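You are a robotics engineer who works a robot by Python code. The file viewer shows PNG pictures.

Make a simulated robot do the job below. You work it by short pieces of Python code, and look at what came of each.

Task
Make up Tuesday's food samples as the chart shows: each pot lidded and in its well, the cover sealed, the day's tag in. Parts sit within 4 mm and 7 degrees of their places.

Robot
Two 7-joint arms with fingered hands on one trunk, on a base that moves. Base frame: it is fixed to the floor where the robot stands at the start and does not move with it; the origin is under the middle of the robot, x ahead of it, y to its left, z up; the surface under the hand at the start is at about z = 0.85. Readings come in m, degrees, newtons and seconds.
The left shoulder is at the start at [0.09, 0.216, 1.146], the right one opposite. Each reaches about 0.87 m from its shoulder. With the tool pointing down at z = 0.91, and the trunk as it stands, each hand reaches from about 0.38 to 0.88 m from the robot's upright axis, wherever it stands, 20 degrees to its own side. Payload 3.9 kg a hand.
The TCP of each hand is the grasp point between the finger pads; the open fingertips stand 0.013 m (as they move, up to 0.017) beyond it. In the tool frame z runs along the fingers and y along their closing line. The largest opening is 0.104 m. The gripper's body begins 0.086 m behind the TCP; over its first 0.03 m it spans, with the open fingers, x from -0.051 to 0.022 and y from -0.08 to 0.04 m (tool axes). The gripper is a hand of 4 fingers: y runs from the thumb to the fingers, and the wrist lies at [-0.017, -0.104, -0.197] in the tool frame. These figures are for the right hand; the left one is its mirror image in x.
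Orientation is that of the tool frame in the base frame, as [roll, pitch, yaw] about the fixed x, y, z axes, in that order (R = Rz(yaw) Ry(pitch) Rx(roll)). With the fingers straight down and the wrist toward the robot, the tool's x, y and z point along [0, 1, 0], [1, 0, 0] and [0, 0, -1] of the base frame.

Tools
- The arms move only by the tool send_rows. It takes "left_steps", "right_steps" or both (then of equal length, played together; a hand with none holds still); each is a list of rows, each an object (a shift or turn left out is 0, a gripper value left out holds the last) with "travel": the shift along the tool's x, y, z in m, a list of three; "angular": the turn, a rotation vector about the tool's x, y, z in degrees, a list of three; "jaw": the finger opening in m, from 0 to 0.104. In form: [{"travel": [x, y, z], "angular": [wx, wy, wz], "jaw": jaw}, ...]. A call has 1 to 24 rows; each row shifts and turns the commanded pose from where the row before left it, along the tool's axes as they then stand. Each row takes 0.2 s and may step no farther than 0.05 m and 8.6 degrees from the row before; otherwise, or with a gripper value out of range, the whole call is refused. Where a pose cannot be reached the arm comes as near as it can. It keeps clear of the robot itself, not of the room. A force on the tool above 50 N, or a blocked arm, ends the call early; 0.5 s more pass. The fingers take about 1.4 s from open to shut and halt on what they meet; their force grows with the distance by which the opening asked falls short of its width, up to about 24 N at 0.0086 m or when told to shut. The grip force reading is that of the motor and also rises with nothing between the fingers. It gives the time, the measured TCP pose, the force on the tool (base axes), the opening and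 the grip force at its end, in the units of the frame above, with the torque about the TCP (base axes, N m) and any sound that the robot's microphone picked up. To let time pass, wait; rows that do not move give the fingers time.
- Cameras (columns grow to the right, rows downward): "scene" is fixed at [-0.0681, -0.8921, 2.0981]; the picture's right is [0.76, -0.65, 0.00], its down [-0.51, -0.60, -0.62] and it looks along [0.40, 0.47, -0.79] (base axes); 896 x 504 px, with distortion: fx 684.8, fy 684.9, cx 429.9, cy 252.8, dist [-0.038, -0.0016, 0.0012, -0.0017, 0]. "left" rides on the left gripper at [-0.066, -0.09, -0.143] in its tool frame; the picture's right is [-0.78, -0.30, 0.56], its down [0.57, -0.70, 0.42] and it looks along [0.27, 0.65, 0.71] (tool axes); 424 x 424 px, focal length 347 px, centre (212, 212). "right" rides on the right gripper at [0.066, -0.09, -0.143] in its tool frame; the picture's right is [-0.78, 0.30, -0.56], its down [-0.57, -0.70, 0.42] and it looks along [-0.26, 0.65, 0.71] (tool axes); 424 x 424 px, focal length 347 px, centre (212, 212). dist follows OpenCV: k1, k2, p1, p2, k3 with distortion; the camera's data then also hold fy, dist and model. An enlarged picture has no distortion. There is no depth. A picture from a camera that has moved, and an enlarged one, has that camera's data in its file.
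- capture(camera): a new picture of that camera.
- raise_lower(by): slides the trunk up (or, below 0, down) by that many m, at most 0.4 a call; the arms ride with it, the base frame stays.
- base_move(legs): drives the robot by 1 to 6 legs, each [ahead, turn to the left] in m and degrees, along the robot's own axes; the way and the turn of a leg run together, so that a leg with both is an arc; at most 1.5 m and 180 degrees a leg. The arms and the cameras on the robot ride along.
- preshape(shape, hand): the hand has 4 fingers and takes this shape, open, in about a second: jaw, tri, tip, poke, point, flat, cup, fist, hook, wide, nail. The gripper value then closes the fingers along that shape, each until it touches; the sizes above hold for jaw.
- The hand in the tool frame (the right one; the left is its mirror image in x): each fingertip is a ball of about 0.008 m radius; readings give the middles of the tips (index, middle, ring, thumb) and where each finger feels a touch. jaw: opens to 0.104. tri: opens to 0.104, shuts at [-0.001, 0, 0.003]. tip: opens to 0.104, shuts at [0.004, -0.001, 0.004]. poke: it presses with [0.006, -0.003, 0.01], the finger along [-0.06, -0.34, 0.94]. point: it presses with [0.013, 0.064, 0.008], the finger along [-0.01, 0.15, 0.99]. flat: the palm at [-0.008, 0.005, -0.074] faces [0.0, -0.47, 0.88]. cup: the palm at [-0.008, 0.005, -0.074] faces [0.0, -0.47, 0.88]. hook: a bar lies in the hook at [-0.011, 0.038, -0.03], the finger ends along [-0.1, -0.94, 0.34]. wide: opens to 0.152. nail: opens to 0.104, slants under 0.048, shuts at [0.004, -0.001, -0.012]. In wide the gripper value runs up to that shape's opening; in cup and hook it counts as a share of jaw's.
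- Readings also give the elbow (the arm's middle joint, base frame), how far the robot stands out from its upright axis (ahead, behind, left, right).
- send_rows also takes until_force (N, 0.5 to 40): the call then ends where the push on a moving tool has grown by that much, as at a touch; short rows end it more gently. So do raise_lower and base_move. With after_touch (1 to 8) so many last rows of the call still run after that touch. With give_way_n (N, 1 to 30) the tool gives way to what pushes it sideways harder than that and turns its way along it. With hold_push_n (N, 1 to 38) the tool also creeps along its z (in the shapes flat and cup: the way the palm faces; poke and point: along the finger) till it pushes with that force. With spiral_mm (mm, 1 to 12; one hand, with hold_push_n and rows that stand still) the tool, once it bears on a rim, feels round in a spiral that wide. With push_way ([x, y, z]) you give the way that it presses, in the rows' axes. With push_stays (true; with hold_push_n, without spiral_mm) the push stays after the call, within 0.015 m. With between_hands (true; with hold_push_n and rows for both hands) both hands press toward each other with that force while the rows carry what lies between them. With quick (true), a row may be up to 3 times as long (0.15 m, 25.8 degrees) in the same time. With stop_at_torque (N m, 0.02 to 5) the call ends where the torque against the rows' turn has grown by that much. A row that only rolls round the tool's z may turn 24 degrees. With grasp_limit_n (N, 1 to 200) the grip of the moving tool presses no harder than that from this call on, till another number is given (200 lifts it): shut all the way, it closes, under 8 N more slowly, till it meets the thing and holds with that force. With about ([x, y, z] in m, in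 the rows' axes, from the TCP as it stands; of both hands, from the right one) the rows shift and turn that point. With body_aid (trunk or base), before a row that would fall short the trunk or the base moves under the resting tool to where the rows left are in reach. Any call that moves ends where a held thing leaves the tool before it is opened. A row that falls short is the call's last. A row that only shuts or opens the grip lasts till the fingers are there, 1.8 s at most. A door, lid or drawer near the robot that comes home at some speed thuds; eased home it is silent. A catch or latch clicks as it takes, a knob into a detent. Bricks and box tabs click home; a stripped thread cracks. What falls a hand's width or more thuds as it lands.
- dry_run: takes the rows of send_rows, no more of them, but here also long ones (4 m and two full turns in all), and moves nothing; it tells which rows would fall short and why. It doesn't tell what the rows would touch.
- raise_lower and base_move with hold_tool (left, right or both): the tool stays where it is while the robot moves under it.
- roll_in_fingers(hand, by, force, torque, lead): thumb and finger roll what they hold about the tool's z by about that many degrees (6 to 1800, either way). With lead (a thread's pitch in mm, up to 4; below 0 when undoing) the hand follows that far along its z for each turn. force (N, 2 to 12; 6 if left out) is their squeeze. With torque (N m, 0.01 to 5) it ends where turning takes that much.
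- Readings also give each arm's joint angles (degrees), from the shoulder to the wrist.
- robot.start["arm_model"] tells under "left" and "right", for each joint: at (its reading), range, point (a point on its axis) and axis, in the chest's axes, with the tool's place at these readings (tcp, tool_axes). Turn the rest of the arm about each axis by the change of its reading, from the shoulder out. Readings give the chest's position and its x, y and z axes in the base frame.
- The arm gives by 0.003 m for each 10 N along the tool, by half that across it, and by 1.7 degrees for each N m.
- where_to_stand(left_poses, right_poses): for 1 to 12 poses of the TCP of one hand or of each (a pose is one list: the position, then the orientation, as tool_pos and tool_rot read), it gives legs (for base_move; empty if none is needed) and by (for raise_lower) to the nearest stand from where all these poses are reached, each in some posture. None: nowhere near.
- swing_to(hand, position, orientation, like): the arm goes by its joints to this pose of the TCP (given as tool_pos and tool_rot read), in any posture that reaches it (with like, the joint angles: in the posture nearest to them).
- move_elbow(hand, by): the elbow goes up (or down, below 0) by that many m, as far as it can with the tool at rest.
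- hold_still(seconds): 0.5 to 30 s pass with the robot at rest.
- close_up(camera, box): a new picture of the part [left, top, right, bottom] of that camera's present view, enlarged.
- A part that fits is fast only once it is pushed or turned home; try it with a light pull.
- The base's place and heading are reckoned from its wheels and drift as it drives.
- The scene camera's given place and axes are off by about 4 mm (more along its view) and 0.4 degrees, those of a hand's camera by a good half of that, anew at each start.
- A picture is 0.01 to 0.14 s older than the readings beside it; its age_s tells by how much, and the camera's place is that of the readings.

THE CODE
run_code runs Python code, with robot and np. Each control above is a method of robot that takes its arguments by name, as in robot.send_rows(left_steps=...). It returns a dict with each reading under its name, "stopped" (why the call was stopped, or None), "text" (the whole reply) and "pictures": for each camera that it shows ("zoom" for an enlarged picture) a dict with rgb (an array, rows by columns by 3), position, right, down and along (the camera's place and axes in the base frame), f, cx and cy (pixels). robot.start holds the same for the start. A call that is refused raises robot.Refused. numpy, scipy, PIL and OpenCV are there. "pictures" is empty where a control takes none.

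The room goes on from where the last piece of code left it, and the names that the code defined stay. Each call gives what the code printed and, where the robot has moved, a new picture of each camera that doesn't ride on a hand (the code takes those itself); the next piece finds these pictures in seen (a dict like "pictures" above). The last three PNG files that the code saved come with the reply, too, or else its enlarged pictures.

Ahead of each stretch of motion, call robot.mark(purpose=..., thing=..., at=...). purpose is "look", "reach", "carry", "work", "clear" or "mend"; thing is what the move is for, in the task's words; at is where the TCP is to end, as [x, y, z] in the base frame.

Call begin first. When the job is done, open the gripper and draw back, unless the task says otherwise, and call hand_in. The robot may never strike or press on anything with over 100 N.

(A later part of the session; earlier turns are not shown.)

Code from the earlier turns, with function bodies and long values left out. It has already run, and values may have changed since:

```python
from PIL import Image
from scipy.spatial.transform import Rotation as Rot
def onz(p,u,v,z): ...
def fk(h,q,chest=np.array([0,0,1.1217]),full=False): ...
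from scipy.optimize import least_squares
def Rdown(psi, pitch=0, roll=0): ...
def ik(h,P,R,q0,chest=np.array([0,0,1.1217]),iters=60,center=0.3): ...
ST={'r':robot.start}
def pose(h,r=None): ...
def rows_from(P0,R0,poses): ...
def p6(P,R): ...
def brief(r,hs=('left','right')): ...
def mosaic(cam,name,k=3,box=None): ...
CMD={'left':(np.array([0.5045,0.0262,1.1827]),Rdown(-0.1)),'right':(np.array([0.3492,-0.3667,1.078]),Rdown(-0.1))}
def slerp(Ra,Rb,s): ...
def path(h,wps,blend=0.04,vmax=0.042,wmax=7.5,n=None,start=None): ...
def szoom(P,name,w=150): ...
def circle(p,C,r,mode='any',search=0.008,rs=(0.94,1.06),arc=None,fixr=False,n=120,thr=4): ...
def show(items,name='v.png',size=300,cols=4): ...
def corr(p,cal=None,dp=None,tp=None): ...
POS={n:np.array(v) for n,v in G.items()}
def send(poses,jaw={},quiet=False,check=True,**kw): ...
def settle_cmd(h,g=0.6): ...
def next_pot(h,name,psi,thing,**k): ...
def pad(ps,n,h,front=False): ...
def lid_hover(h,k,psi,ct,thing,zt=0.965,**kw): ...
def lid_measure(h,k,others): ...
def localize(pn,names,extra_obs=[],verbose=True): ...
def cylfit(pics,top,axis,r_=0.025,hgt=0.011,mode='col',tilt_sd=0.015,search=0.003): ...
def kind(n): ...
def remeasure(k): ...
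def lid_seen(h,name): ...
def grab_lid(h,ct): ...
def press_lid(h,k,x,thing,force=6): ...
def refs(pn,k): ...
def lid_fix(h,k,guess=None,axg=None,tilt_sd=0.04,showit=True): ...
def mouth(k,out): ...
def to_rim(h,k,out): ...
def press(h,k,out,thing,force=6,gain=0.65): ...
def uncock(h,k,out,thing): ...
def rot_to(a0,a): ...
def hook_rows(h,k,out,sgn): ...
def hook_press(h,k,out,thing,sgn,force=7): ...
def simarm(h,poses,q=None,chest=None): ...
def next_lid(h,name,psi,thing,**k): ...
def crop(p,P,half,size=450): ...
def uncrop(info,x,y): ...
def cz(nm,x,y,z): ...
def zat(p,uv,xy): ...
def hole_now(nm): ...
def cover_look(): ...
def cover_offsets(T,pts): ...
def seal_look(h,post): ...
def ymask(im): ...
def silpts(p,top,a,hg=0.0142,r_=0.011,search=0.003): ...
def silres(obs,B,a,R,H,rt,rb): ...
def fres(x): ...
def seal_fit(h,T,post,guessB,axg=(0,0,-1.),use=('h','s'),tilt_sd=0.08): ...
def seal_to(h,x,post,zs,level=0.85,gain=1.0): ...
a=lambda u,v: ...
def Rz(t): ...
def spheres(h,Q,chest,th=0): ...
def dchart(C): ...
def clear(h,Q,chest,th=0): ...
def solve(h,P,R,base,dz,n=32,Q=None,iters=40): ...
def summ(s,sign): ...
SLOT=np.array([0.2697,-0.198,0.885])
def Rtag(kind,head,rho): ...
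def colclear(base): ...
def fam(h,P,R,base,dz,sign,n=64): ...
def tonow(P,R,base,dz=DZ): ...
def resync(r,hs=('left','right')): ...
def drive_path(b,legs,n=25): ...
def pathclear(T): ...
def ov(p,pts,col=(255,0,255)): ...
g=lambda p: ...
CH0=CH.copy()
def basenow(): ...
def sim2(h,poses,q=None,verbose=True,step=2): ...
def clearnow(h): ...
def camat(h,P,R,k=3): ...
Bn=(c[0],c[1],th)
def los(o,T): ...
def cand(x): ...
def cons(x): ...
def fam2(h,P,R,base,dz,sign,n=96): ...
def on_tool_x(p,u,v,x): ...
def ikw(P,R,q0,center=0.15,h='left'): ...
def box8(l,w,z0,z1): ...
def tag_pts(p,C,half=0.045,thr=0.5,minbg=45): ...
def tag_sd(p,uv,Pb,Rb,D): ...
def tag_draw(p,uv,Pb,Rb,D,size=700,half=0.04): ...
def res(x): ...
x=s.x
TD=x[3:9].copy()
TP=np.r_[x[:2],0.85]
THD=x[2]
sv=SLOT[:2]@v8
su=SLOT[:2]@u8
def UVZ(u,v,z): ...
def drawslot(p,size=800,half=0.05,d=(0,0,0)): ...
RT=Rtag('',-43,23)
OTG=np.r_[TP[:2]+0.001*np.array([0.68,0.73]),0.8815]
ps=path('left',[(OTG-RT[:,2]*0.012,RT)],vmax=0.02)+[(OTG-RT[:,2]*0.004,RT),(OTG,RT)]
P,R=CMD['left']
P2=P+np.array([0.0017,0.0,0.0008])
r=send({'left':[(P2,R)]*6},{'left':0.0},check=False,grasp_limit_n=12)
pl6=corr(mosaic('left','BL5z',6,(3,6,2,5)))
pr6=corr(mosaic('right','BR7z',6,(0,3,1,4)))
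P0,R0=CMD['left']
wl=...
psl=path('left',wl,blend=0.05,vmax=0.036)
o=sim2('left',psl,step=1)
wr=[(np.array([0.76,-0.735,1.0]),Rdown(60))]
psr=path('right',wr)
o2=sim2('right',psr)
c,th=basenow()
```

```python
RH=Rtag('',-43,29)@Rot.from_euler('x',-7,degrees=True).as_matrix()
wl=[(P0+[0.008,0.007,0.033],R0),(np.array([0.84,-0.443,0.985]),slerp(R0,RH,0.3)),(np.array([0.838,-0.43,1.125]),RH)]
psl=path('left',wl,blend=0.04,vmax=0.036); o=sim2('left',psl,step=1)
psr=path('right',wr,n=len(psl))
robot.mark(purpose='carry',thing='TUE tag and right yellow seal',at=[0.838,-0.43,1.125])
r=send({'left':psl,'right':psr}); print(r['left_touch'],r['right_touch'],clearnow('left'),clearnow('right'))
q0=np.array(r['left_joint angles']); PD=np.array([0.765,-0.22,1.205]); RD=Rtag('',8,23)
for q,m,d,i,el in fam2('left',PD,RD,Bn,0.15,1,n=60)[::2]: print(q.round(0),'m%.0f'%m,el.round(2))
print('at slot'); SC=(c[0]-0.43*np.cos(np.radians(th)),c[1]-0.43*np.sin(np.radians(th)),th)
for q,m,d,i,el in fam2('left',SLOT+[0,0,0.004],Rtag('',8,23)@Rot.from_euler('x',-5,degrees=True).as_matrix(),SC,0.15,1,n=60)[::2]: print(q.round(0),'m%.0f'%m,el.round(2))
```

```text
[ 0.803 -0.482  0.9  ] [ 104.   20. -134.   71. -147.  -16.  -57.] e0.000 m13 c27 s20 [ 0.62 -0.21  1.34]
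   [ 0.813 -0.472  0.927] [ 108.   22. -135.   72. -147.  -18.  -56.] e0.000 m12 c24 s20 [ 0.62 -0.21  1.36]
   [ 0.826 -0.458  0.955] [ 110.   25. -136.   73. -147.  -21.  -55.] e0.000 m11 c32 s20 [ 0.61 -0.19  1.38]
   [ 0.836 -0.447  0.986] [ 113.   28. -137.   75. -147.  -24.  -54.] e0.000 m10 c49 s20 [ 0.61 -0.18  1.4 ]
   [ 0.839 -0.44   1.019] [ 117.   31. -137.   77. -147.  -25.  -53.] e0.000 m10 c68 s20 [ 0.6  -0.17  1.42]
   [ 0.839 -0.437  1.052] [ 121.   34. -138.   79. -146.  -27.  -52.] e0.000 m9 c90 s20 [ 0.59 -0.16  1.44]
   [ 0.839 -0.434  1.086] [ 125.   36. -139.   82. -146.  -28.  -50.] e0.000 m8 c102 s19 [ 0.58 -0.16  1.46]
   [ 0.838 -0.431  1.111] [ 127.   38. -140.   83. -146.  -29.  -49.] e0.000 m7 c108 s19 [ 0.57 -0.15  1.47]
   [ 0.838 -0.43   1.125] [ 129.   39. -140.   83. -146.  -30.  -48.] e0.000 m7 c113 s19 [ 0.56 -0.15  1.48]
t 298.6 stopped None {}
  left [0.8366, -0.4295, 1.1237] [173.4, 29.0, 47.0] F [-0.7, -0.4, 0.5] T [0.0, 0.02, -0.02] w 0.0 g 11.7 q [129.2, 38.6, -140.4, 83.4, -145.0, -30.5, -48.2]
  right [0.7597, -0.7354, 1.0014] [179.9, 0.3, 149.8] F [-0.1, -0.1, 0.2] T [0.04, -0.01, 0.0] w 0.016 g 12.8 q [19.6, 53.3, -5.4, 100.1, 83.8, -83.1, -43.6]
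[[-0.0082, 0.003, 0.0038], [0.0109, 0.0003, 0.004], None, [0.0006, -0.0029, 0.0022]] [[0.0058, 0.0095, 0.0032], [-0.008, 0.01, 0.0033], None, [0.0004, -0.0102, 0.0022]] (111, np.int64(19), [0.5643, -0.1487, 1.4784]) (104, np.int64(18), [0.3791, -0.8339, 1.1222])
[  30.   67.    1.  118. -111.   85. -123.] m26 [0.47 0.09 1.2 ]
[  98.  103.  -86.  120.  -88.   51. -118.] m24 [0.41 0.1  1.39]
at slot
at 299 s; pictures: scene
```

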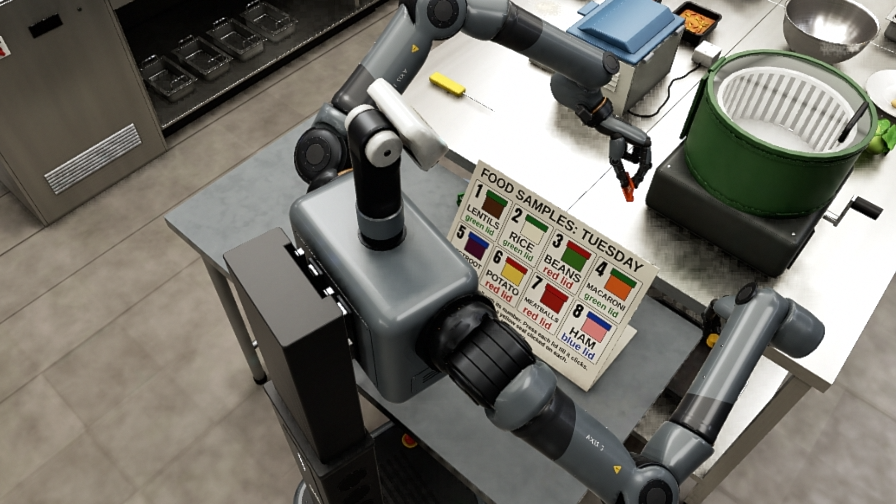

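```python
def tag_fit(h,views,guess,minbg=(45,30),sd=(0.002,8)):
    """pose of the held tag (centre of its underside, axes) in the base frame"""
    Pb,Rb=guess; UV=[tag_pts(p,Pb+Rb[:,2]*0.018,minbg=mb) for p,mb in zip(views,minbg)]
    mk=lambda x:(Pb+x[:3],Rot.from_rotvec(np.radians(x[3:6])).as_matrix()@Rb)
    def res(x):
        P,R=mk(x); return np.concatenate([tag_sd(p,uv,P+(x[6+3*(i-1):9+3*(i-1)] if i else 0),R,TD) for i,(p,uv) in enumerate(zip(views,UV)) if len(uv)]+[x[:3]/sd[0]*0.1,x[3:6]/sd[1]*0.1,x[6:]/0.004*0.3])
    x=np.zeros(6+3*(len(views)-1))
    for fs in (1.0,0.15): s=least_squares(res,x,x_scale=[1e-3]*3+[1]*3+[1e-3]*(len(x)-6),loss='cauchy',f_scale=fs); x=s.x
    P,R=mk(x); print('   n',[len(u) for u in UV],'med %.3f'%np.median(np.abs(s.fun)),'offs',x[6:]*1e3)
    Image.fromarray(np.hstack([tag_draw(p,uv if len(uv) else None,P+(x[6+3*(i-1):9+3*(i-1)] if i else 0),R,TD) for i,(p,uv) in enumerate(zip(views,UV))])).save('a.png')
    return P,R
# as gripped on the table
Pt,Rt=pl6['tool']; P1,R1=tag_fit('left',[pl6,pr6],(TP,Rz(THD)),minbg=(20,15)); print(P1,Rot.from_matrix(R1).as_euler('xyz',degrees=True)); inT=(Rt.T@(P1-Pt),Rt.T@R1); print(inT[0]*1e3,Rot.from_matrix(inT[1]).as_euler('xyz',degrees=True))
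pl7=corr(mosaic('left','BL6z',6,(3,6,2,5))); Pt,Rt=pl7['tool']; g=(Pt+Rt@inT[0],Rt@inT[1]); ps7=corr(szoom(g[0],'tmp',90))
P1,R1=tag_fit('left',[pl7,ps7],g,minbg=(45,60)); inT=(Rt.T@(P1-Pt),Rt.T@R1); print(inT[0]*1e3,Rot.from_matrix(inT[1]).as_euler('xyz',degrees=True))
def hand_for_tag(Pb,head=98.06): 
    R=Rz(head)@inT[1].T; return np.array(Pb)-R@inT[0],R
Pp,Rp=hand_for_tag([0.2697,-0.198,0.858]); print(Pp,Rp)
for back,dth in ((0.43,0),(0.5,0),(0.43,15),(0.36,15)):
    e=drive_path((c[0],c[1],th),[(-back,dth)])[-1]
    for dz in (0.15,0.05):
        s_=solve('left',Pp,Rp,e,dz,n=32); out=''
        for sign in (1,-1):
            k=np.where(s_[0][:,5]*sign>0)[0] if s_ else []
            if len(k): i=k[s_[1][k].argmax()]; out+=' %s m%.0f'%(s_[0][i].round(0),s_[1][i])
        print(e.round(2),dz,out)
```

```text
n [321, 96] med 0.102 offs [-2.5369  3.8681  5.2768]
[ 0.7982 -0.4879  0.8464] [ 4.4267 -0.1929 49.8771]
[12.6743  1.6002 33.1528] [-177.0948   23.0798   -3.4178]
   n [527, 184] med 0.143 offs [-5.6258 -0.921   0.2261]
[10.8524 -2.854  26.2746] [-177.2728   22.9566   -3.2383]
[ 0.2706 -0.1978  0.8866] [[-0.0547  0.9937  0.0981]
 [ 0.9208  0.0882 -0.38  ]
 [-0.3863  0.0695 -0.9198]]
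[-0.2  -0.34 -4.71] 0.15  [ -15.   45.   -9.  121. -147.   48. -138.] m17 [ 43.  83. -96. 126. -18. -38. 137.] m18
[-0.2  -0.34 -4.71] 0.05  [  -8.   59.   -3.  131. -137.   58. -126.] m13 [-14.  -8. -10. 139.   2. -82.  17.] m5
[-0.27 -0.33 -4.71] 0.15  [   8.   58.  -27.  109. -143.   42. -122.] m21 [ 38.  76. -82. 117.  -3. -35. 122.] m27
[-0.27 -0.33 -4.71] 0.05  [  14.   69.  -22.  118. -132.   51. -118.] m26 [ -1.  12. -10. 128.  12. -77.  35.] m16
[-0.2  -0.39 10.29] 0.15  [  16.   60.  -38.  110. -136.   38. -131.] m28 [ 47.  72. -92. 118.  -5. -30. 118.] m26
[-0.2  -0.39 10.29] 0.05  [  19.   65.  -29.  120. -127.   49. -130.] m24 [ -2.  10. -16. 130.  17. -79.  26.] m14
[-0.13 -0.39 10.29] 0.15  [  -3.   59.  -25.  122. -141.   40. -134.] m22 [  50.   79. -103.  127.  -22.  -33.  132.] m17
[-0.13 -0.39 10.29] 0.05  [  -4.   56.  -10.  132. -132.   56. -138.] m12 [-17. -13. -16. 141.   5. -86.   5.] m3
at 299 s; pictures: a.png
```

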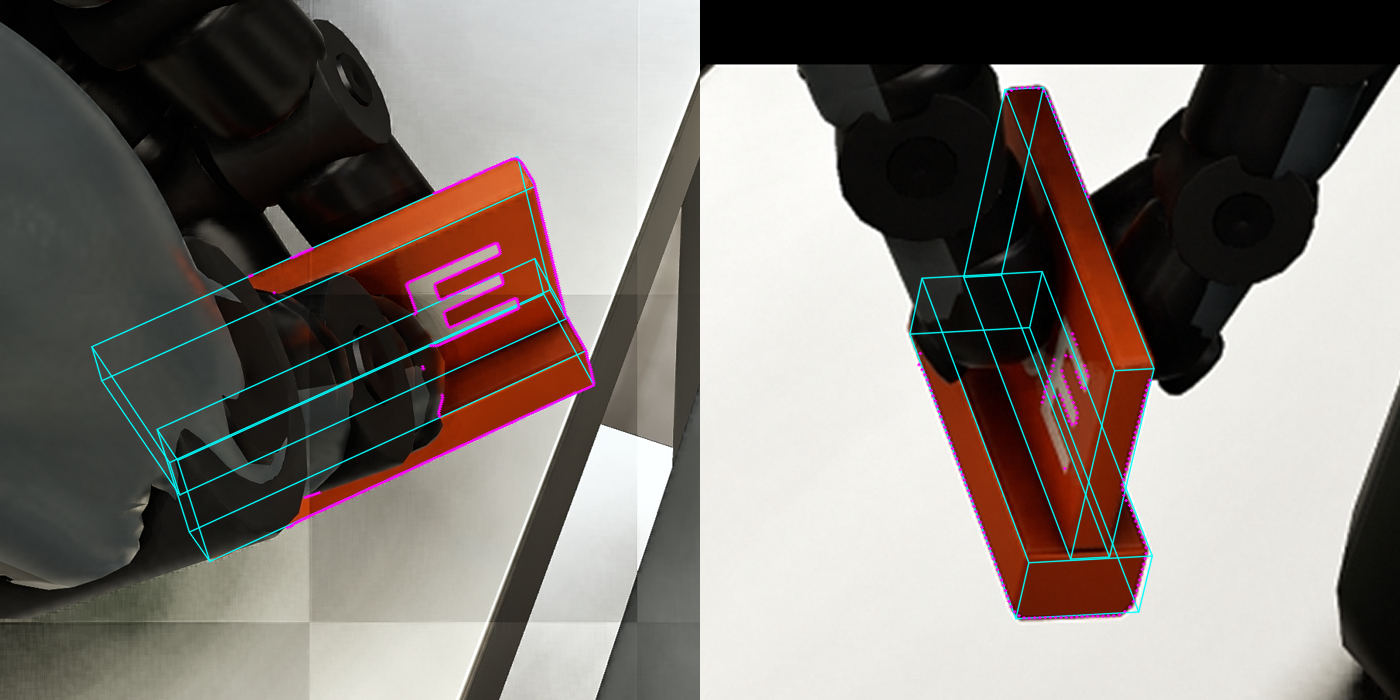

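```python
legsC=[[-0.12,0.0],[-0.32,15.0]]; TC=drive_path((c[0],c[1],th),legsC); eC=TC[-1]; print(eC,pathclear(TC))
qr=np.array(ST['r']['right_joint angles']); print('right',min(clear('right',qr[None],np.r_[b[:2],c[2]],b[2])[0][0] for b in TC))
def sim3(h,poses,q,base):
    cc=np.r_[base[:2],c[2]]; M=Rz(-base[2]); out=[]
    for P,R in poses: q,e,m=ik(h,M@(np.array(P)-cc),M@R,q,np.zeros(3),iters=12,center=0); out.append((q.round(0),round(e,3),round(m)))
    return out
PD=np.array([0.775,-0.22,1.20]); RD=Rz(-13)@Rp
for qq in ([30,67,1,118,-111,85,-123],[60,90,-35,118,-105,70,-120],[98,103,-86,120,-88,51,-118]):
    qD,e,m=ikw(PD,RD,qq,0); print('swing end',qD.round(0),round(e,4),round(m))
    Qs=np.array([q0+(qD-q0)*s for s in np.linspace(0,1,9)]); dc,dt=clear('left',Qs,c,th); print('   ',(dc*1e3).round(0),[ (Rz(th)@fk('left',q,np.zeros(3))[0]+c).round(2).tolist() for q in Qs])
    print('    drive',round(1e3*min(clear('left',qD[None],np.r_[b[:2],c[2]],b[2])[0][0] for b in TC)))
    P,R=fk('left',qD,np.zeros(3)); st=(Rz(eC[2])@P+np.r_[eC[:2],c[2]],Rz(eC[2])@R); print('    at C',st[0].round(3))
    print('   ',sim3('left',path('left',[(Pp+[0,0,0.06],Rp),(Pp,Rp)],start=st),qD,eC)[::-4])
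```

```text
[-0.2091 -0.3798 10.2906] (np.float64(0.045277861608453124), np.float64(0.0795959963002826))
right 0.058047650431724045
swing end [  26.   64.    2.  112. -104.   78. -145.] 0.0 27
    [112.  62.  39.  48.  78. 108. 128. 134. 128.] [[0.84, -0.43, 1.12], [0.81, -0.51, 1.1], [0.79, -0.56, 1.11], [0.8, -0.57, 1.14], [0.81, -0.54, 1.17], [0.83, -0.48, 1.19], [0.83, -0.4, 1.2], [0.82, -0.31, 1.2], [0.78, -0.22, 1.2]]
    drive 103
    at C [ 0.278 -0.089  1.2  ]
    [(array([   8.,   46.,  -26.,  108., -139.,   46., -143.]), np.float64(0.0), 25), (array([  12.,   53.,  -16.,  118., -128.,   59., -141.]), np.float64(0.0), 26), (array([  21.,   62.,   -1.,  116., -109.,   73., -144.]), np.float64(0.0), 28)]
swing end [  44.   98.  -33.  113.  -79.   49. -144.] 0.0 28
    [112.  89.  87.  88. 102. 123. 138. 134. 128.] [[0.84, -0.43, 1.12], [0.83, -0.47, 1.12], [0.84, -0.48, 1.13], [0.85, -0.47, 1.15], [0.86, -0.42, 1.17], [0.87, -0.37, 1.18], [0.85, -0.31, 1.19], [0.82, -0.26, 1.19], [0.78, -0.22, 1.2]]
    drive 103
    at C [ 0.278 -0.089  1.2  ]
    [(array([  31.,   64.,  -54.,  110., -141.,   35., -115.]), np.float64(0.0), 23), (array([  38.,   78.,  -48.,  119., -121.,   40., -120.]), np.float64(0.0), 25), (array([  42.,   94.,  -37.,  117.,  -88.,   44., -138.]), np.float64(0.0), 27)]
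swing end [  93.  104.  -88.  115.  -73.   40. -147.] 0.0 25
    [112. 114. 123. 124. 130. 142. 139. 133. 128.] [[0.84, -0.43, 1.12], [0.85, -0.44, 1.14], [0.86, -0.43, 1.15], [0.87, -0.4, 1.16], [0.88, -0.37, 1.17], [0.87, -0.33, 1.18], [0.85, -0.29, 1.18], [0.82, -0.25, 1.19], [0.78, -0.22, 1.2]]
    drive 103
    at C [ 0.278 -0.089  1.2  ]
    [(array([  64.,   68.,  -90.,  112., -153.,   29.,  -82.]), np.float64(0.0), 11), (array([  81.,   83.,  -95.,  120., -125.,   27., -100.]), np.float64(0.0), 24), (array([  90.,  100.,  -91.,  118.,  -82.,   34., -140.]), np.float64(0.0), 26)]
at 299 s; pictures: none, as the robot has not moved
```

```python
qD,e,m=ikw(PD,RD,[58,101,-49,114,-77,46,-145],0); print(qD.round(0),e,m)
Qs=np.array([q0+(qD-q0)*s for s in np.linspace(0,1,9)]); print((clear('left',Qs,c,th)[0]*1e3).round(0))
robot.mark(purpose='carry',thing='TUE tag and right yellow seal',at=[0.278,-0.089,1.2])
x6=p6(PD,RD)
r=robot.swing_to(hand='left',position=x6[:3],orientation=x6[3:],like=[float(x) for x in qD]); resync(r,('left',)); brief(r,('left','right')); print(r['left_touch'],r['right_touch'],clearnow('left'))
okk=r['stopped'] is None and r['left_touch'][3] is not None and r['left_tool_pos'][2]>1.19
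if okk:
    r=robot.base_move(legs=legsC); resync(r); print(r['text'])
```

```text
[  58.  101.  -49.  114.  -76.   45. -145.] 4.4005325922851654e-16 26.555816674257642
[112.  96.  97.  97. 109. 128. 137. 133. 128.]
Traceback (most recent call last):
  File "code149", line 5, in <module>
    r=robot.swing_to(hand='left',position=x6[:3],orientation=x6[3:],like=[float(x) for x in qD]); resync(r,('left',)); brief(r,('left','right')); print(r['left_touch'],r['right_touch'],clearnow('left'))
Refused: it found no way there; nothing moved
at 299 s; pictures: scene
```

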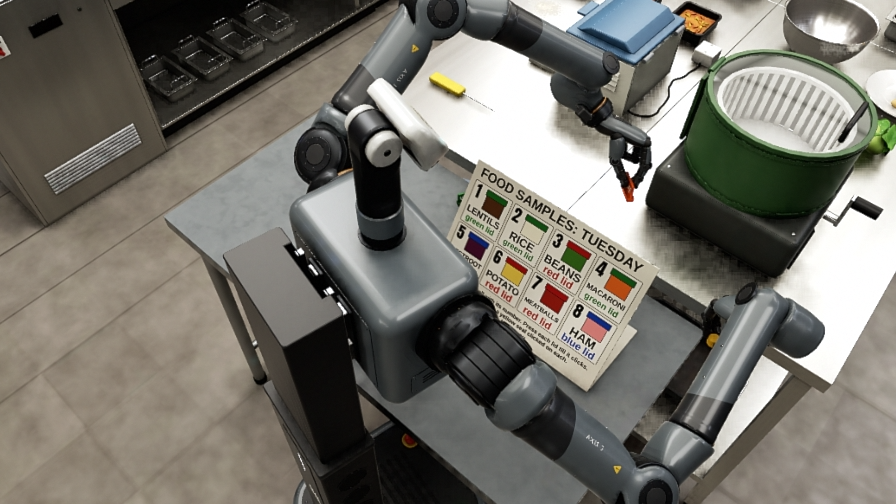

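```python
def swinginfo(qD):
    Qs=np.array([q0+(qD-q0)*s for s in np.linspace(0,1,11)]); T=[fk('left',q,np.zeros(3)) for q in Qs]
    up0=T[0][1].T@np.array([0,0,1.]); tilt=[round(np.degrees(np.arccos(np.clip((R@up0)[2],-1,1)))) for P,R in T]
    A,B=T[0][0],T[-1][0]; dev=max(np.linalg.norm(np.cross(P-A,B-A))/np.linalg.norm(B-A) for P,R in T)
    print(qD.round(0),'tilt',tilt,'dev %.2f'%dev,'zmin %.3f'%(min(P[2] for P,R in T)+c[2]),'clear',round(1e3*clear('left',Qs,c,th)[0].min()))
swinginfo(qD)
for P_,R_,qq in [(PD,RD,[93,104,-88,115,-73,40,-147]),(PD,Rz(10)@Rp,[98,103,-86,120,-88,51,-118]),(np.array([0.76,-0.30,1.19]),Rz(5)@Rp,[98,90,-86,120,-88,51,-118]),(np.array([0.76,-0.30,1.19]),Rz(20)@Rp,[108,90,-96,120,-100,51,-90])]:
    q,e,m=ikw(P_,R_,qq,0); swinginfo(q)
print('earlier swing'); qk=q0.copy(); q0=np.array([103.5,90.6,-77.2,128.8,-86.5,77.2,-72.9]); swinginfo(np.array([128.5,41.3,-136.8,84.8,-149.5,-28.1,-44.7])); q0=qk
```

```text
[  58.  101.  -49.  114.  -76.   45. -145.] tilt [1, 9, 16, 20, 21, 20, 17, 13, 8, 2, 7] dev 0.06 zmin 1.122 clear 95
[  93.  104.  -88.  115.  -73.   40. -147.] tilt [1, 8, 14, 17, 17, 16, 13, 10, 6, 4, 7] dev 0.07 zmin 1.124 clear 112
[  99.  101.  -86.  123. -100.   53. -102.] tilt [1, 7, 12, 15, 16, 15, 13, 10, 6, 2, 7] dev 0.06 zmin 1.124 clear 112
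[ 102.   89.  -86.  124. -104.   56.  -92.] tilt [1, 6, 10, 13, 14, 13, 11, 8, 5, 1, 7] dev 0.04 zmin 1.124 clear 104
[ 113.   83.  -95.  125. -109.   67.  -71.] tilt [1, 5, 9, 11, 12, 11, 10, 7, 3, 2, 7] dev 0.04 zmin 1.124 clear 106
earlier swing
[ 128.   41. -137.   85. -150.  -28.  -45.] tilt [1, 8, 16, 23, 29, 33, 36, 36, 35, 30, 24] dev 0.06 zmin 1.134 clear 106
at 299 s; pictures: none, as the robot has not moved
```

```python
done=False
for P_,R_,qq in [(np.array([0.77,-0.29,1.195]),Rz(3)@Rp,[98,90,-84,120,-92,51,-110]),(np.array([0.76,-0.30,1.19]),Rz(20)@Rp,[108,90,-96,120,-100,51,-90])]:
    qD,e,m=ikw(P_,R_,qq,0); swinginfo(qD); x6=p6(P_,R_)
    print('drive',round(1e3*min(clear('left',qD[None],np.r_[b[:2],c[2]],b[2])[0][0] for b in TC)))
    try:
        r=robot.swing_to(hand='left',position=x6[:3],orientation=x6[3:],like=[float(x) for x in qD]); done=True; break
    except robot.Refused as e_: print('refused',e_)
if done:
    resync(r,('left',)); brief(r,('left','right')); print(r['left_touch'],r['right_touch'],clearnow('left'))
    if r['stopped'] is None and r['left_touch'][3] is not None and r['left_tool_pos'][2]>1.18:
        r=robot.base_move(legs=legsC); resync(r); print(r['text'])
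```

```text
[ 100.   91.  -84.  121. -101.   53.  -99.] tilt [1, 6, 11, 13, 15, 14, 12, 9, 5, 2, 7] dev 0.05 zmin 1.124 clear 106
drive 97
refused it found no way there; nothing moved
[ 113.   83.  -95.  125. -109.   67.  -71.] tilt [1, 5, 9, 11, 12, 11, 10, 7, 3, 2, 7] dev 0.04 zmin 1.124 clear 106
drive 92
refused it found no way there; nothing moved
at 299 s; pictures: scene
```

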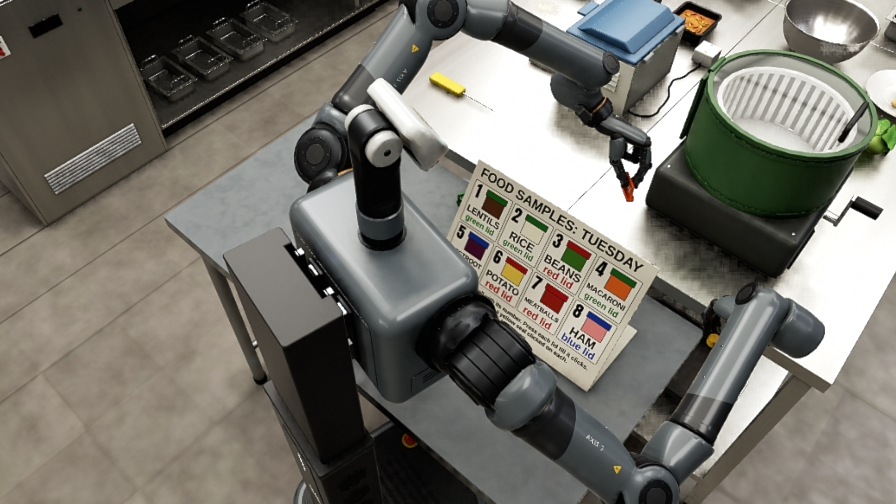

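```python
def jpath(h,qs,n):
    c,th=basenow(); qs=[np.array(q,float) for q in qs]; m=len(qs)-1; out=[]
    P0,R0=fk(h,qs[0],np.zeros(3)); dP=CMD[h][0]-(Rz(th)@P0+c); dR=CMD[h][1]@(Rz(th)@R0).T
    w=np.ones(n); w[0]=0.55; w[-1]=0.4; w[-2]=0.75
    for u in np.cumsum(w)/w.sum()*m:
        i=min(int(u),m-1); P,R=fk(h,qs[i]+(qs[i+1]-qs[i])*(u-i),np.zeros(3)); out.append((Rz(th)@P+c+dP,dR@Rz(th)@R))
    return out
for P_,R_,qq in [(np.array([0.77,-0.29,1.195]),Rz(3)@Rp,[98,90,-84,120,-92,51,-110]),(np.array([0.76,-0.30,1.19]),Rz(20)@Rp,[108,90,-96,120,-100,51,-90]),(np.array([0.77,-0.33,1.19]),Rz(20)@Rp,[130,70,-120,120,-120,51,-60])]:
    qD,e,m=ikw(P_,R_,qq,0); ps=jpath('left',[q0,qD],14); print(qD.round(0))
    o=sim2('left',ps,step=3)
    try: print(robot.dry_run(left_steps=rows_from(*CMD['left'],ps))['text'][:200])
    except Exception as e_: print(e_)
```

```text
[ 100.   91.  -84.  121. -101.   53.  -99.]
   [ 0.843 -0.446  1.132] [ 126.   45. -134.   88. -139.  -20.  -55.] e0.000 m13 c109 s19 [ 0.57 -0.12  1.47]
   [ 0.853 -0.443  1.157] [ 118.   57. -120.   97. -130.   -0.  -66.] e0.000 m27 c112 s19 [ 0.56 -0.06  1.45]
   [ 0.848 -0.403  1.179] [ 120.   66. -116.  106. -125.   16.  -67.] e0.000 m31 c119 s19 [ 0.53 -0.02  1.45]
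   [ 0.815 -0.341  1.192] [ 135.   74. -130.  114. -106.   25.  -80.] e0.000 m17 c120 s19 [0.48 0.   1.48]
   [ 0.773 -0.29   1.196] [ 144.   83. -136.  120.  -94.   37.  -95.] e0.000 m11 c116 s19 [0.44 0.04 1.48]
every row is in reach
left fingertips at the last pose, as now bent (base frame): [[0.782, -0.296, 1.196], [0.779, -0.28, 1.189], [0.757, -0.238, 1.243], [0.764, -0.292, 1.193]]
[ 113.   83.  -95.  125. -109.   67.  -71.]
   [ 0.847 -0.444  1.134] [ 127.   43. -136.   88. -138.  -19.  -53.] e0.000 m11 c112 s19 [ 0.56 -0.13  1.48]
   [ 0.856 -0.441  1.156] [ 123.   55. -123.   98. -130.    5.  -60.] e0.000 m24 c113 s19 [ 0.56 -0.07  1.46]
   [ 0.845 -0.407  1.175] [ 125.   62. -119.  108. -125.   25.  -56.] e0.000 m28 c114 s19 [ 0.54 -0.04  1.47]
   [ 0.807 -0.35   1.186] [ 135.   69. -124.  116. -112.   41.  -60.] e0.000 m23 c109 s19 [ 0.5  -0.02  1.49]
   [ 0.763 -0.3    1.191] [ 142.   75. -127.  123. -103.   53.  -65.] e0.000 m20 c107 s19 [0.46 0.01 1.5 ]
every row is in reach
left fingertips at the last pose, as now bent (base frame): [[0.773, -0.303, 1.191], [0.766, -0.288, 1.184], [0.733, -0.255, 1.238], [0.755, -0.304, 1.188]]
[ 135.   71. -118.  120. -103.   57.  -64.]
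   [ 0.851 -0.438  1.141] [ 130.   42. -138.   87. -139.  -20.  -50.] e0.000 m9 c120 s19 [ 0.56 -0.13  1.48]
   [ 0.865 -0.432  1.169] [ 131.   50. -132.   96. -131.    1.  -53.] e0.000 m15 c130 s19 [ 0.54 -0.1   1.49]
   [ 0.856 -0.404  1.186] [ 136.   54. -132.  105. -123.   19.  -50.] e0.000 m15 c129 s19 [ 0.52 -0.08  1.51]
   [ 0.817 -0.364  1.191] [ 147.   55. -138.  112. -106.   31.  -54.] e0.000 m9 c117 s19 [ 0.48 -0.08  1.54]
   [ 0.773 -0.33   1.191] [ 154.   58. -141.  118.  -94.   41.  -60.] e0.000 m6 c109 s19 [ 0.46 -0.07  1.55]
every row is in reach
left fingertips at the last pose, as now bent (base frame): [[0.783, -0.333, 1.191], [0.776, -0.318, 1.183], [0.743, -0.285, 1.238], [0.765, -0.334, 1.188]]
at 299 s; pictures: scene
```

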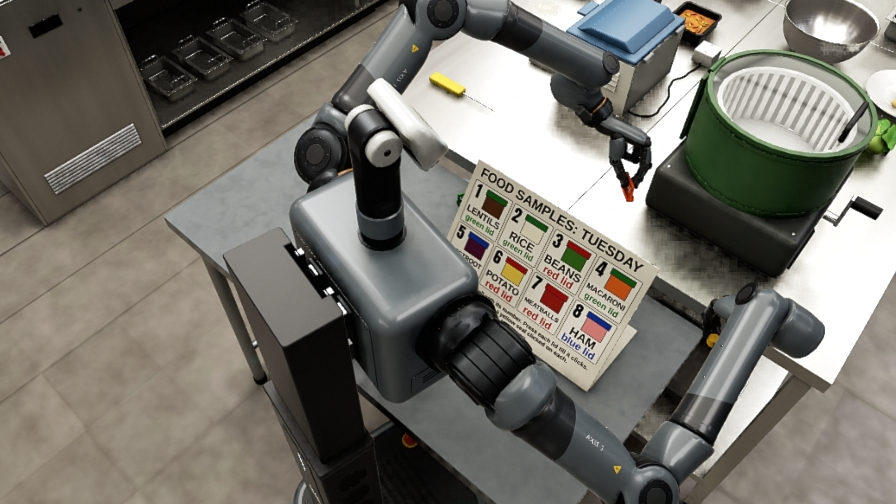

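```python
def CtoNow(P,R):
    M=Rz(th-eC[2]); return c+M@(np.array(P)-np.r_[eC[:2],c[2]]),M@R
opts=[]
for P_,R_,qq in [(np.array([0.775,-0.24,1.195]),Rz(-5)@Rp,[58,101,-49,114,-77,46,-145]),(np.array([0.775,-0.24,1.195]),Rz(0)@Rp,[44,98,-33,113,-90,55,-130]),(np.array([0.775,-0.24,1.195]),Rz(0)@Rp,[33,80,-15,113,-100,70,-130])]:
    qD,e,m=ikw(P_,R_,qq,0); ps=jpath('left',[q0,qD],13); print(qD.round(0)); opts.append(ps)
    o=sim2('left',ps,step=3)
    ds=[CtoNow([0.25,-0.13,1.02],Rp),CtoNow(Pp+[0,0,0.06],Rp),CtoNow(Pp,Rp)]
    print(sim3('left',path('left',ds,start=ps[-1]),o[-1][0],(c[0],c[1],th))[::-4])
    try: print(robot.dry_run(left_steps=rows_from(*CMD['left'],ps+ds))['text'][:200])
    except Exception as e_: print(e_)
    print('row sizes',max(np.linalg.norm(w['travel']) for w in rows_from(*CMD['left'],ps)),max(np.linalg.norm(w['angular']) for w in rows_from(*CMD['left'],ps)))
```

```text
[  62.   98.  -49.  118.  -90.   50. -125.]
   [ 0.835 -0.445  1.122] [ 126.   41. -136.   85. -142.  -27.  -52.] e0.000 m11 c105 s19 [ 0.57 -0.14  1.47]
   [ 0.842 -0.47   1.143] [ 109.   56. -113.   93. -127.   -6.  -73.] e0.000 m34 c96 s14 [ 0.58 -0.05  1.41]
   [ 0.857 -0.409  1.175] [ 101.   71.  -99.  103. -122.   12.  -78.] e0.000 m41 c115 s14 [0.55 0.01 1.39]
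   [ 0.831 -0.308  1.192] [ 120.   85. -120.  111.  -94.   19. -105.] e0.000 m27 c130 s19 [0.47 0.05 1.43]
   [ 0.778 -0.24   1.196] [ 127.   99. -121.  118.  -85.   38. -125.] e0.000 m26 c122 s19 [0.42 0.09 1.41]
[(array([  74.,   66., -101.,  113., -159.,   29.,  -69.]), np.float64(0.0), 5), (array([  98.,   83., -116.,  121., -133.,   20.,  -88.]), np.float64(0.0), 23), (array([ 122.,   98., -125.,  120.,  -91.,   30., -124.]), np.float64(0.0), 22)]
every row is in reach
left fingertips at the last pose, as now bent (base frame): [[0.746, -0.331, 0.887], [0.748, -0.315, 0.88], [0.74, -0.269, 0.934], [0.731, -0.321, 0.884]]
row sizes 0.039519785557680424 7.846597875607394
[  49.   93.  -33.  119.  -98.   58. -117.]
   [ 0.832 -0.449  1.119] [ 126.   41. -136.   85. -142.  -27.  -52.] e0.000 m11 c101 s19 [ 0.57 -0.14  1.47]
   [ 0.831 -0.492  1.137] [ 105.   55. -109.   93. -125.   -5.  -74.] e0.000 m38 c82 s19 [ 0.59 -0.06  1.4 ]
   [ 0.85  -0.431  1.176] [  92.   69.  -88.  103. -124.   16.  -77.] e0.000 m40 c109 s14 [0.55 0.01 1.36]
   [ 0.831 -0.317  1.193] [ 104.   86.  -98.  112. -103.   28.  -96.] e0.000 m32 c129 s19 [0.48 0.06 1.4 ]
   [ 0.778 -0.24   1.196] [ 109.  100. -100.  120.  -93.   44. -114.] e0.000 m24 c121 s19 [0.42 0.09 1.4 ]
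[(array([  69.,   68.,  -95.,  113., -155.,   29.,  -76.]), np.float64(0.0), 9), (array([  88.,   86., -105.,  121., -128.,   22.,  -97.]), np.float64(0.0), 23), (array([ 104.,   99., -103.,  122.,  -97.,   36., -116.]), np.float64(0.0), 22)]
every row is in reach
left fingertips at the last pose, as now bent (base frame): [[0.746, -0.331, 0.887], [0.748, -0.315, 0.88], [0.74, -0.269, 0.934], [0.73, -0.321, 0.884]]
row sizes 0.04310756046819331 8.044688320822214
[  36.   81.  -14.  118. -106.   69. -120.]
   [ 0.829 -0.456  1.114] [ 125.   40. -135.   84. -142.  -26.  -53.] e0.000 m12 c96 s19 [ 0.57 -0.14  1.47]
   [ 0.812 -0.528  1.128] [ 101.   51. -103.   93. -126.   -2.  -77.] e0.000 m38 c58 s19 [ 0.6  -0.07  1.38]
   [ 0.835 -0.472  1.173] [  87.   63.  -80.  103. -127.   21.  -78.] e0.000 m37 c99 s19 [ 0.57 -0.    1.34]
   [ 0.827 -0.339  1.193] [  96.   84.  -88.  112. -106.   31.  -95.] e0.000 m32 c126 s19 [0.5  0.06 1.38]
   [ 0.778 -0.24   1.196] [ 100.  100.  -90.  120.  -93.   46. -115.] e0.000 m24 c121 s19 [0.42 0.09 1.39]
[(array([  64.,   68.,  -90.,  112., -153.,   29.,  -81.]), np.float64(0.0), 11), (array([  81.,   87.,  -98.,  121., -125.,   23., -102.]), np.float64(0.0), 23), (array([  95.,  100.,  -93.,  123.,  -98.,   37., -116.]), np.float64(0.0), 21)]
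every row is in reach
left fingertips at the last pose, as now bent (base frame): [[0.746, -0.331, 0.886], [0.748, -0.315, 0.879], [0.74, -0.269, 0.934], [0.73, -0.322, 0.883]]
row sizes 0.05117853952962673 7.635987965660334
at 299 s; pictures: scene
```

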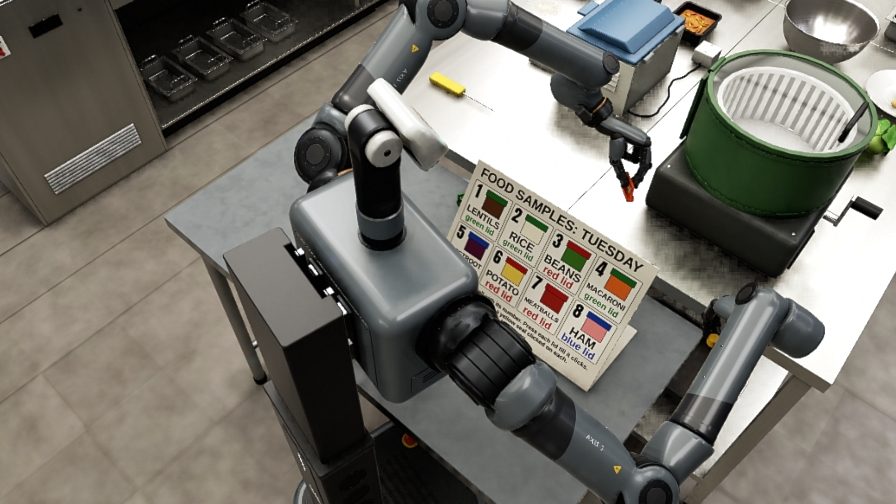

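```python
robot.mark(purpose='carry',thing='TUE tag and right yellow seal',at=[0.28,-0.11,1.196])
r=send({'left':opts[1]}); print(r['left_touch'],r['right_touch'],clearnow('left'))
ql=np.array(r['left_joint angles']); cl=min(clear('left',ql[None],np.r_[b[:2],c[2]],b[2])[0][0] for b in TC); print('drive',cl)
if r['stopped'] is None and r['left_touch'][3] is not None and r['left_tool_pos'][2]>1.18 and cl>0.05:
    r=robot.base_move(legs=legsC); resync(r); print(r['text'])
```

```text
t 301.8 stopped None {}
  left [0.7764, -0.2384, 1.1946] [175.6, 23.0, 93.5] F [0.1, 0.0, -0.9] T [0.01, 0.01, 0.01] w 0.0 g 11.6 q [108.7, 100.0, -99.5, 120.1, -92.7, 44.3, -114.8]
[[-0.0074, 0.0029, 0.0047], [0.0118, 0.0015, 0.0043], None, [0.0003, -0.003, 0.0034]] [[0.0056, 0.0098, 0.0026], [-0.0072, 0.0091, 0.0029], None, [-0.0007, -0.0105, 0.0021]] (121, np.int64(19), [0.4229, 0.0929, 1.3966])
drive 0.0968712114544171
t: 305.3
left_tool_pos: [0.2783, -0.1028, 1.1949]
left_tool_rot: [175.8, 23.0, 109.1]
left_force: [0.0, -0.3, 0.5]
left_ft_torque: [-0.01, 0.0, 0.04]
left_width: 0.0001
left_grip_force: 11.6
left_shape: tri
left_fingertips: [[-0.0072, 0.0081, 0.0037], [0.0114, 0.0068, 0.0031], [0.0305, -0.0044, -0.064], [0.0004, -0.0091, 0.0026]]
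left_touch: [[-0.008, 0.0033, 0.0041], [0.0108, 0.0017, 0.0041], -, [0.0013, -0.0029, 0.0035]]
left_joint angles: [108.6, 99.8, -99.5, 119.9, -92.8, 44.2, -114.9]
left_elbow: [-0.1543, 0.1248, 1.4045]
right_tool_pos: [0.3935, -0.5864, 1.0008]
right_tool_rot: [179.9, 0.2, 165.6]
right_force: [-0.3, -0.4, -0.7]
right_ft_torque: [0.02, 0.02, -0.03]
right_width: 0.0154
right_grip_force: 13.5
right_shape: tri
right_fingertips: [[0.0079, 0.0152, 0.0043], [-0.0115, 0.0132, 0.0025], [-0.03, -0.0044, -0.0631], [-0.0005, -0.0149, 0.0022]]
right_touch: [[0.0064, 0.0109, 0.003], [-0.0075, 0.0091, 0.0031], -, [0.0011, -0.0099, 0.0017]]
right_joint angles: [19.6, 53.3, -5.4, 100.1, 83.8, -83.1, -43.7]
right_elbow: [0.0488, -0.7869, 1.1223]
trunk travel left (down, up): [-0.727, 0.213]
robot x, y, heading: [-0.2154, -0.3774, 10.8]
stands out: [0.616, 0.235, 0.558, 0.522]
chest position: [-0.2152, -0.3781, 1.2745]
chest axes: [[0.9822, 0.1881, -0.0005], [-0.1881, 0.9822, 0.0], [0.0005, 0.0001, 1.0]]
at 305 s; pictures: scene
```

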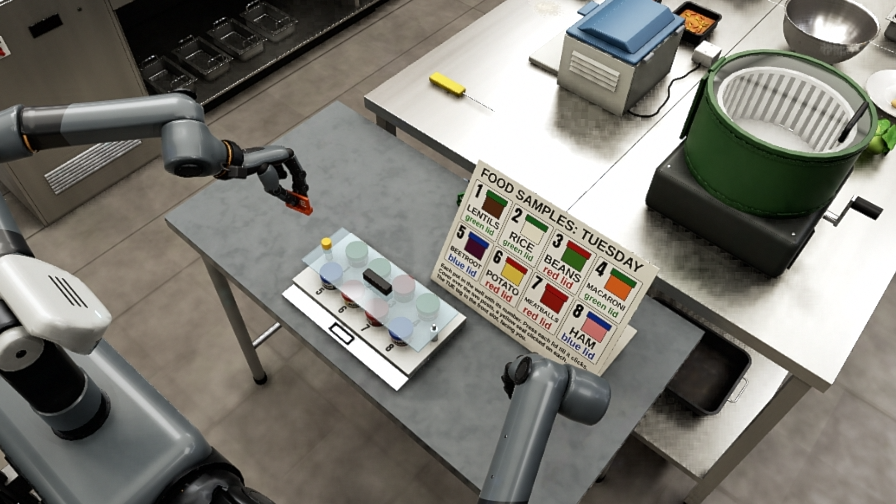

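```python
pr=corr(mosaic('right','CR0',3)); pl=corr(mosaic('left','CL0',3))
known=[np.r_[POS['postR'],0.9292],np.r_[POS['postL'],0.9345]]+[np.r_[POS['l%d'%i],0.9118] for i in range(1,9)]+[UVZ(su+a*0.008,sv+b*0.026,0.866) for a in(-1,1) for b in(-1,1)]+list(CH0)
Image.fromarray(ov(pr,known)).save('a.png'); Image.fromarray(ov(pl,known)).save('b.png')
```

```text
at 305 s; pictures: a.png, b.png
```

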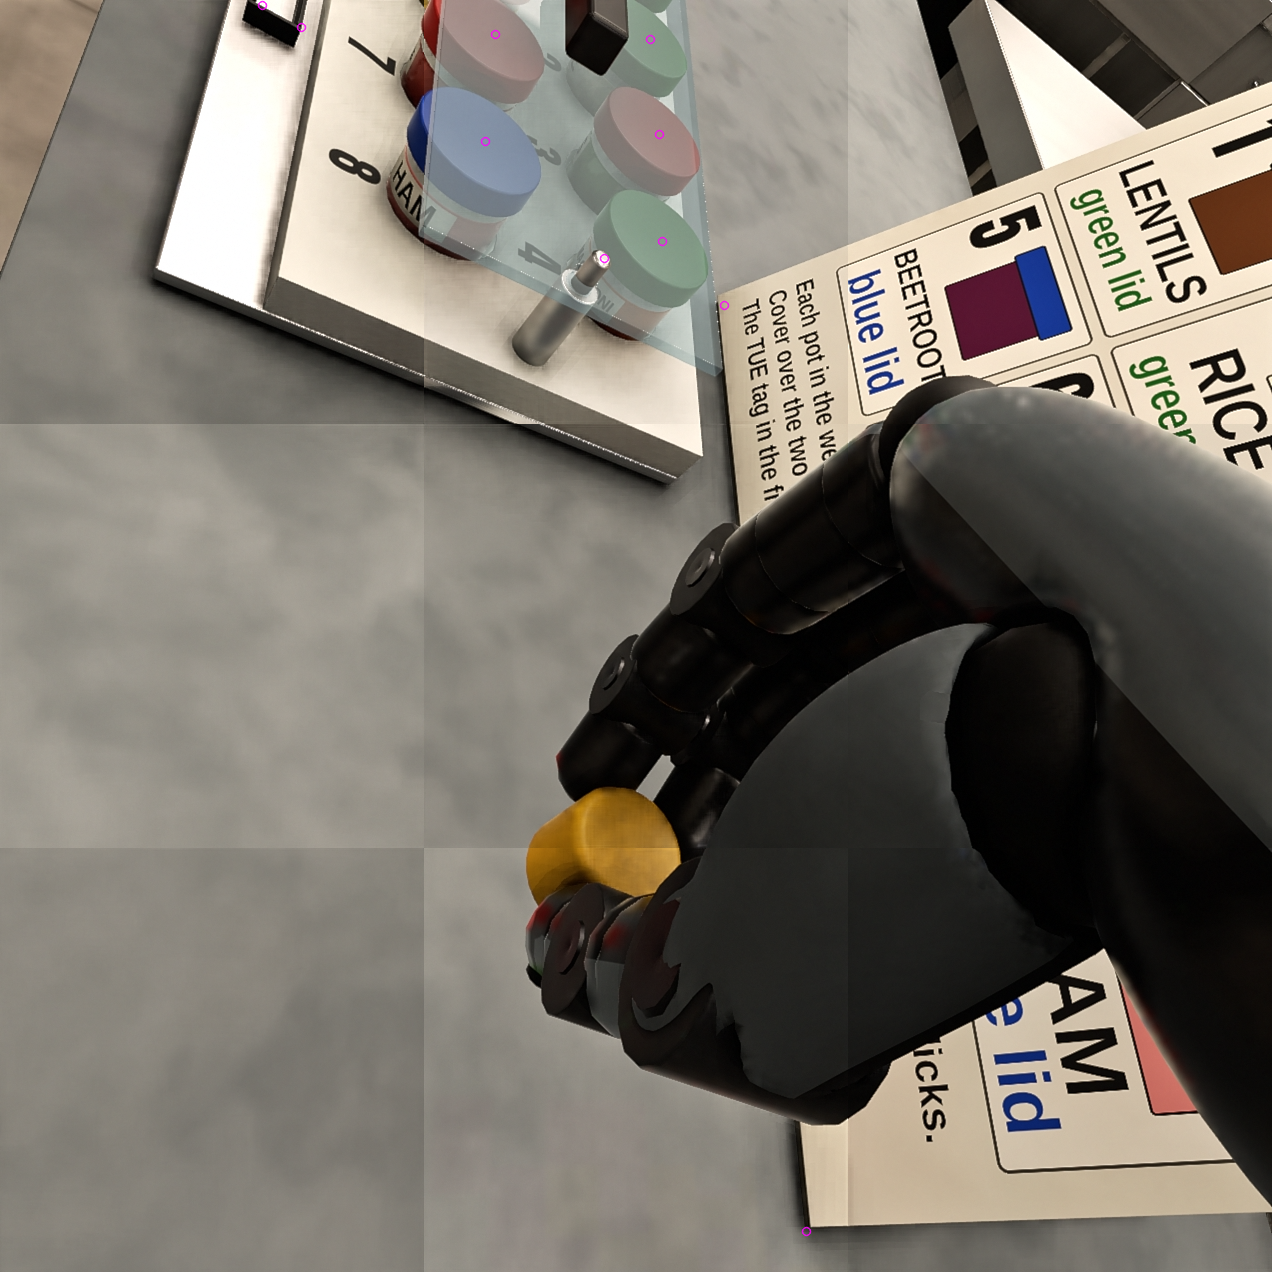

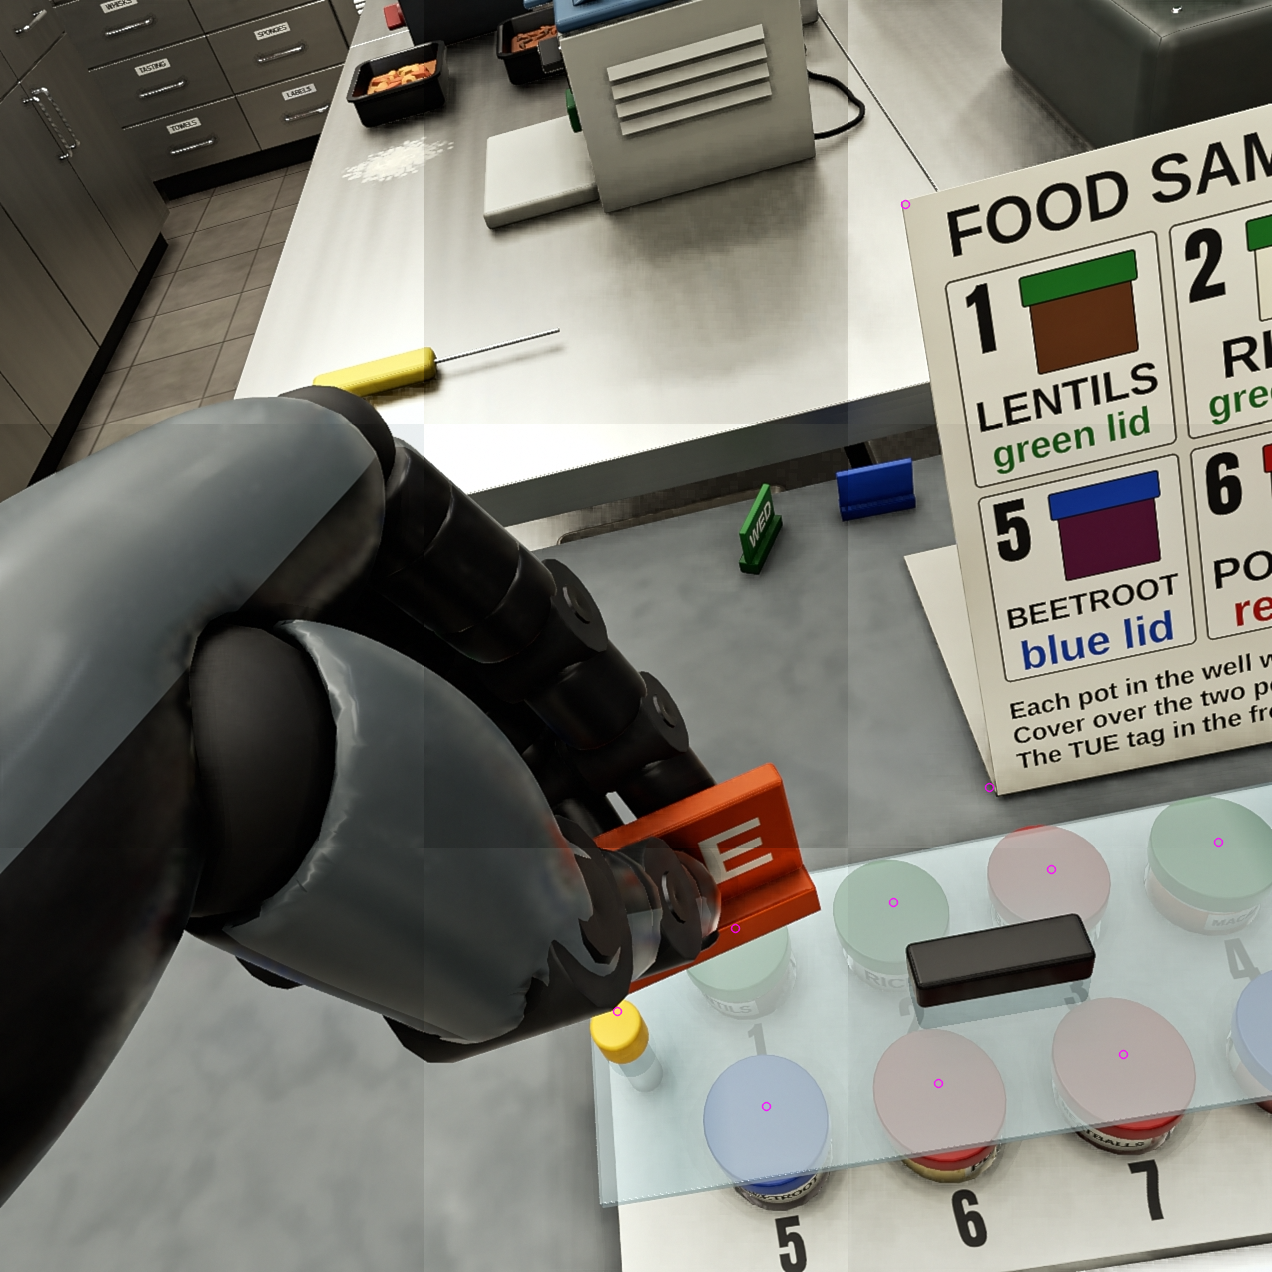

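```python
obs=[];items=[]
for p,nms in ((pl,['l2','l3','l5','l6','l7']),(pr,['l8','l4','l3','l7'])):
    for n in nms:
        g=POS[n]+([-0.0045,0] if p is pl else [-0.003,-0.001])
        try: f=circle(p,(*g,0.9112),0.025,'any',search=0.003,fixr=True,arc=None)
        except Exception as e_: print(n,e_); continue
        print(p['cam'],n,(f['c'][:2]-POS[n])*1e3,f['n'],round(f['rms'],2)); obs.append((POS[n],f['c'][:2],p['cam'])); items.append((p,f,n))
print('seal L',(onz(pl,619,1023,0.9345)[:2]-POS['postL'])*1e3,'pin R',(onz(pr,600,259,0.9292)[:2]-POS['postR'])*1e3)
show(items,'a.png',260,5)
```

```text
left l2 [-2.9442  1.8298] 70 0.14
left l3 [-2.0354  1.966 ] 61 0.15
left l5 [-3.7562  1.0309] 87 0.15
left l6 [-2.8104  0.7778] 87 0.16
left l7 [-2.0139  0.7753] 84 0.15
right l8 [-1.2188  0.8837] 73 0.17
right l4 [-1.2072  1.4322] 67 0.17
right l3 [-1.4578  2.0775] 66 0.16
right l7 [-2.1601  0.8402] 44 0.17
seal L [-4.8118 -1.0382] pin R [-1.6079 -1.9186]
at 305 s; pictures: a.png
```

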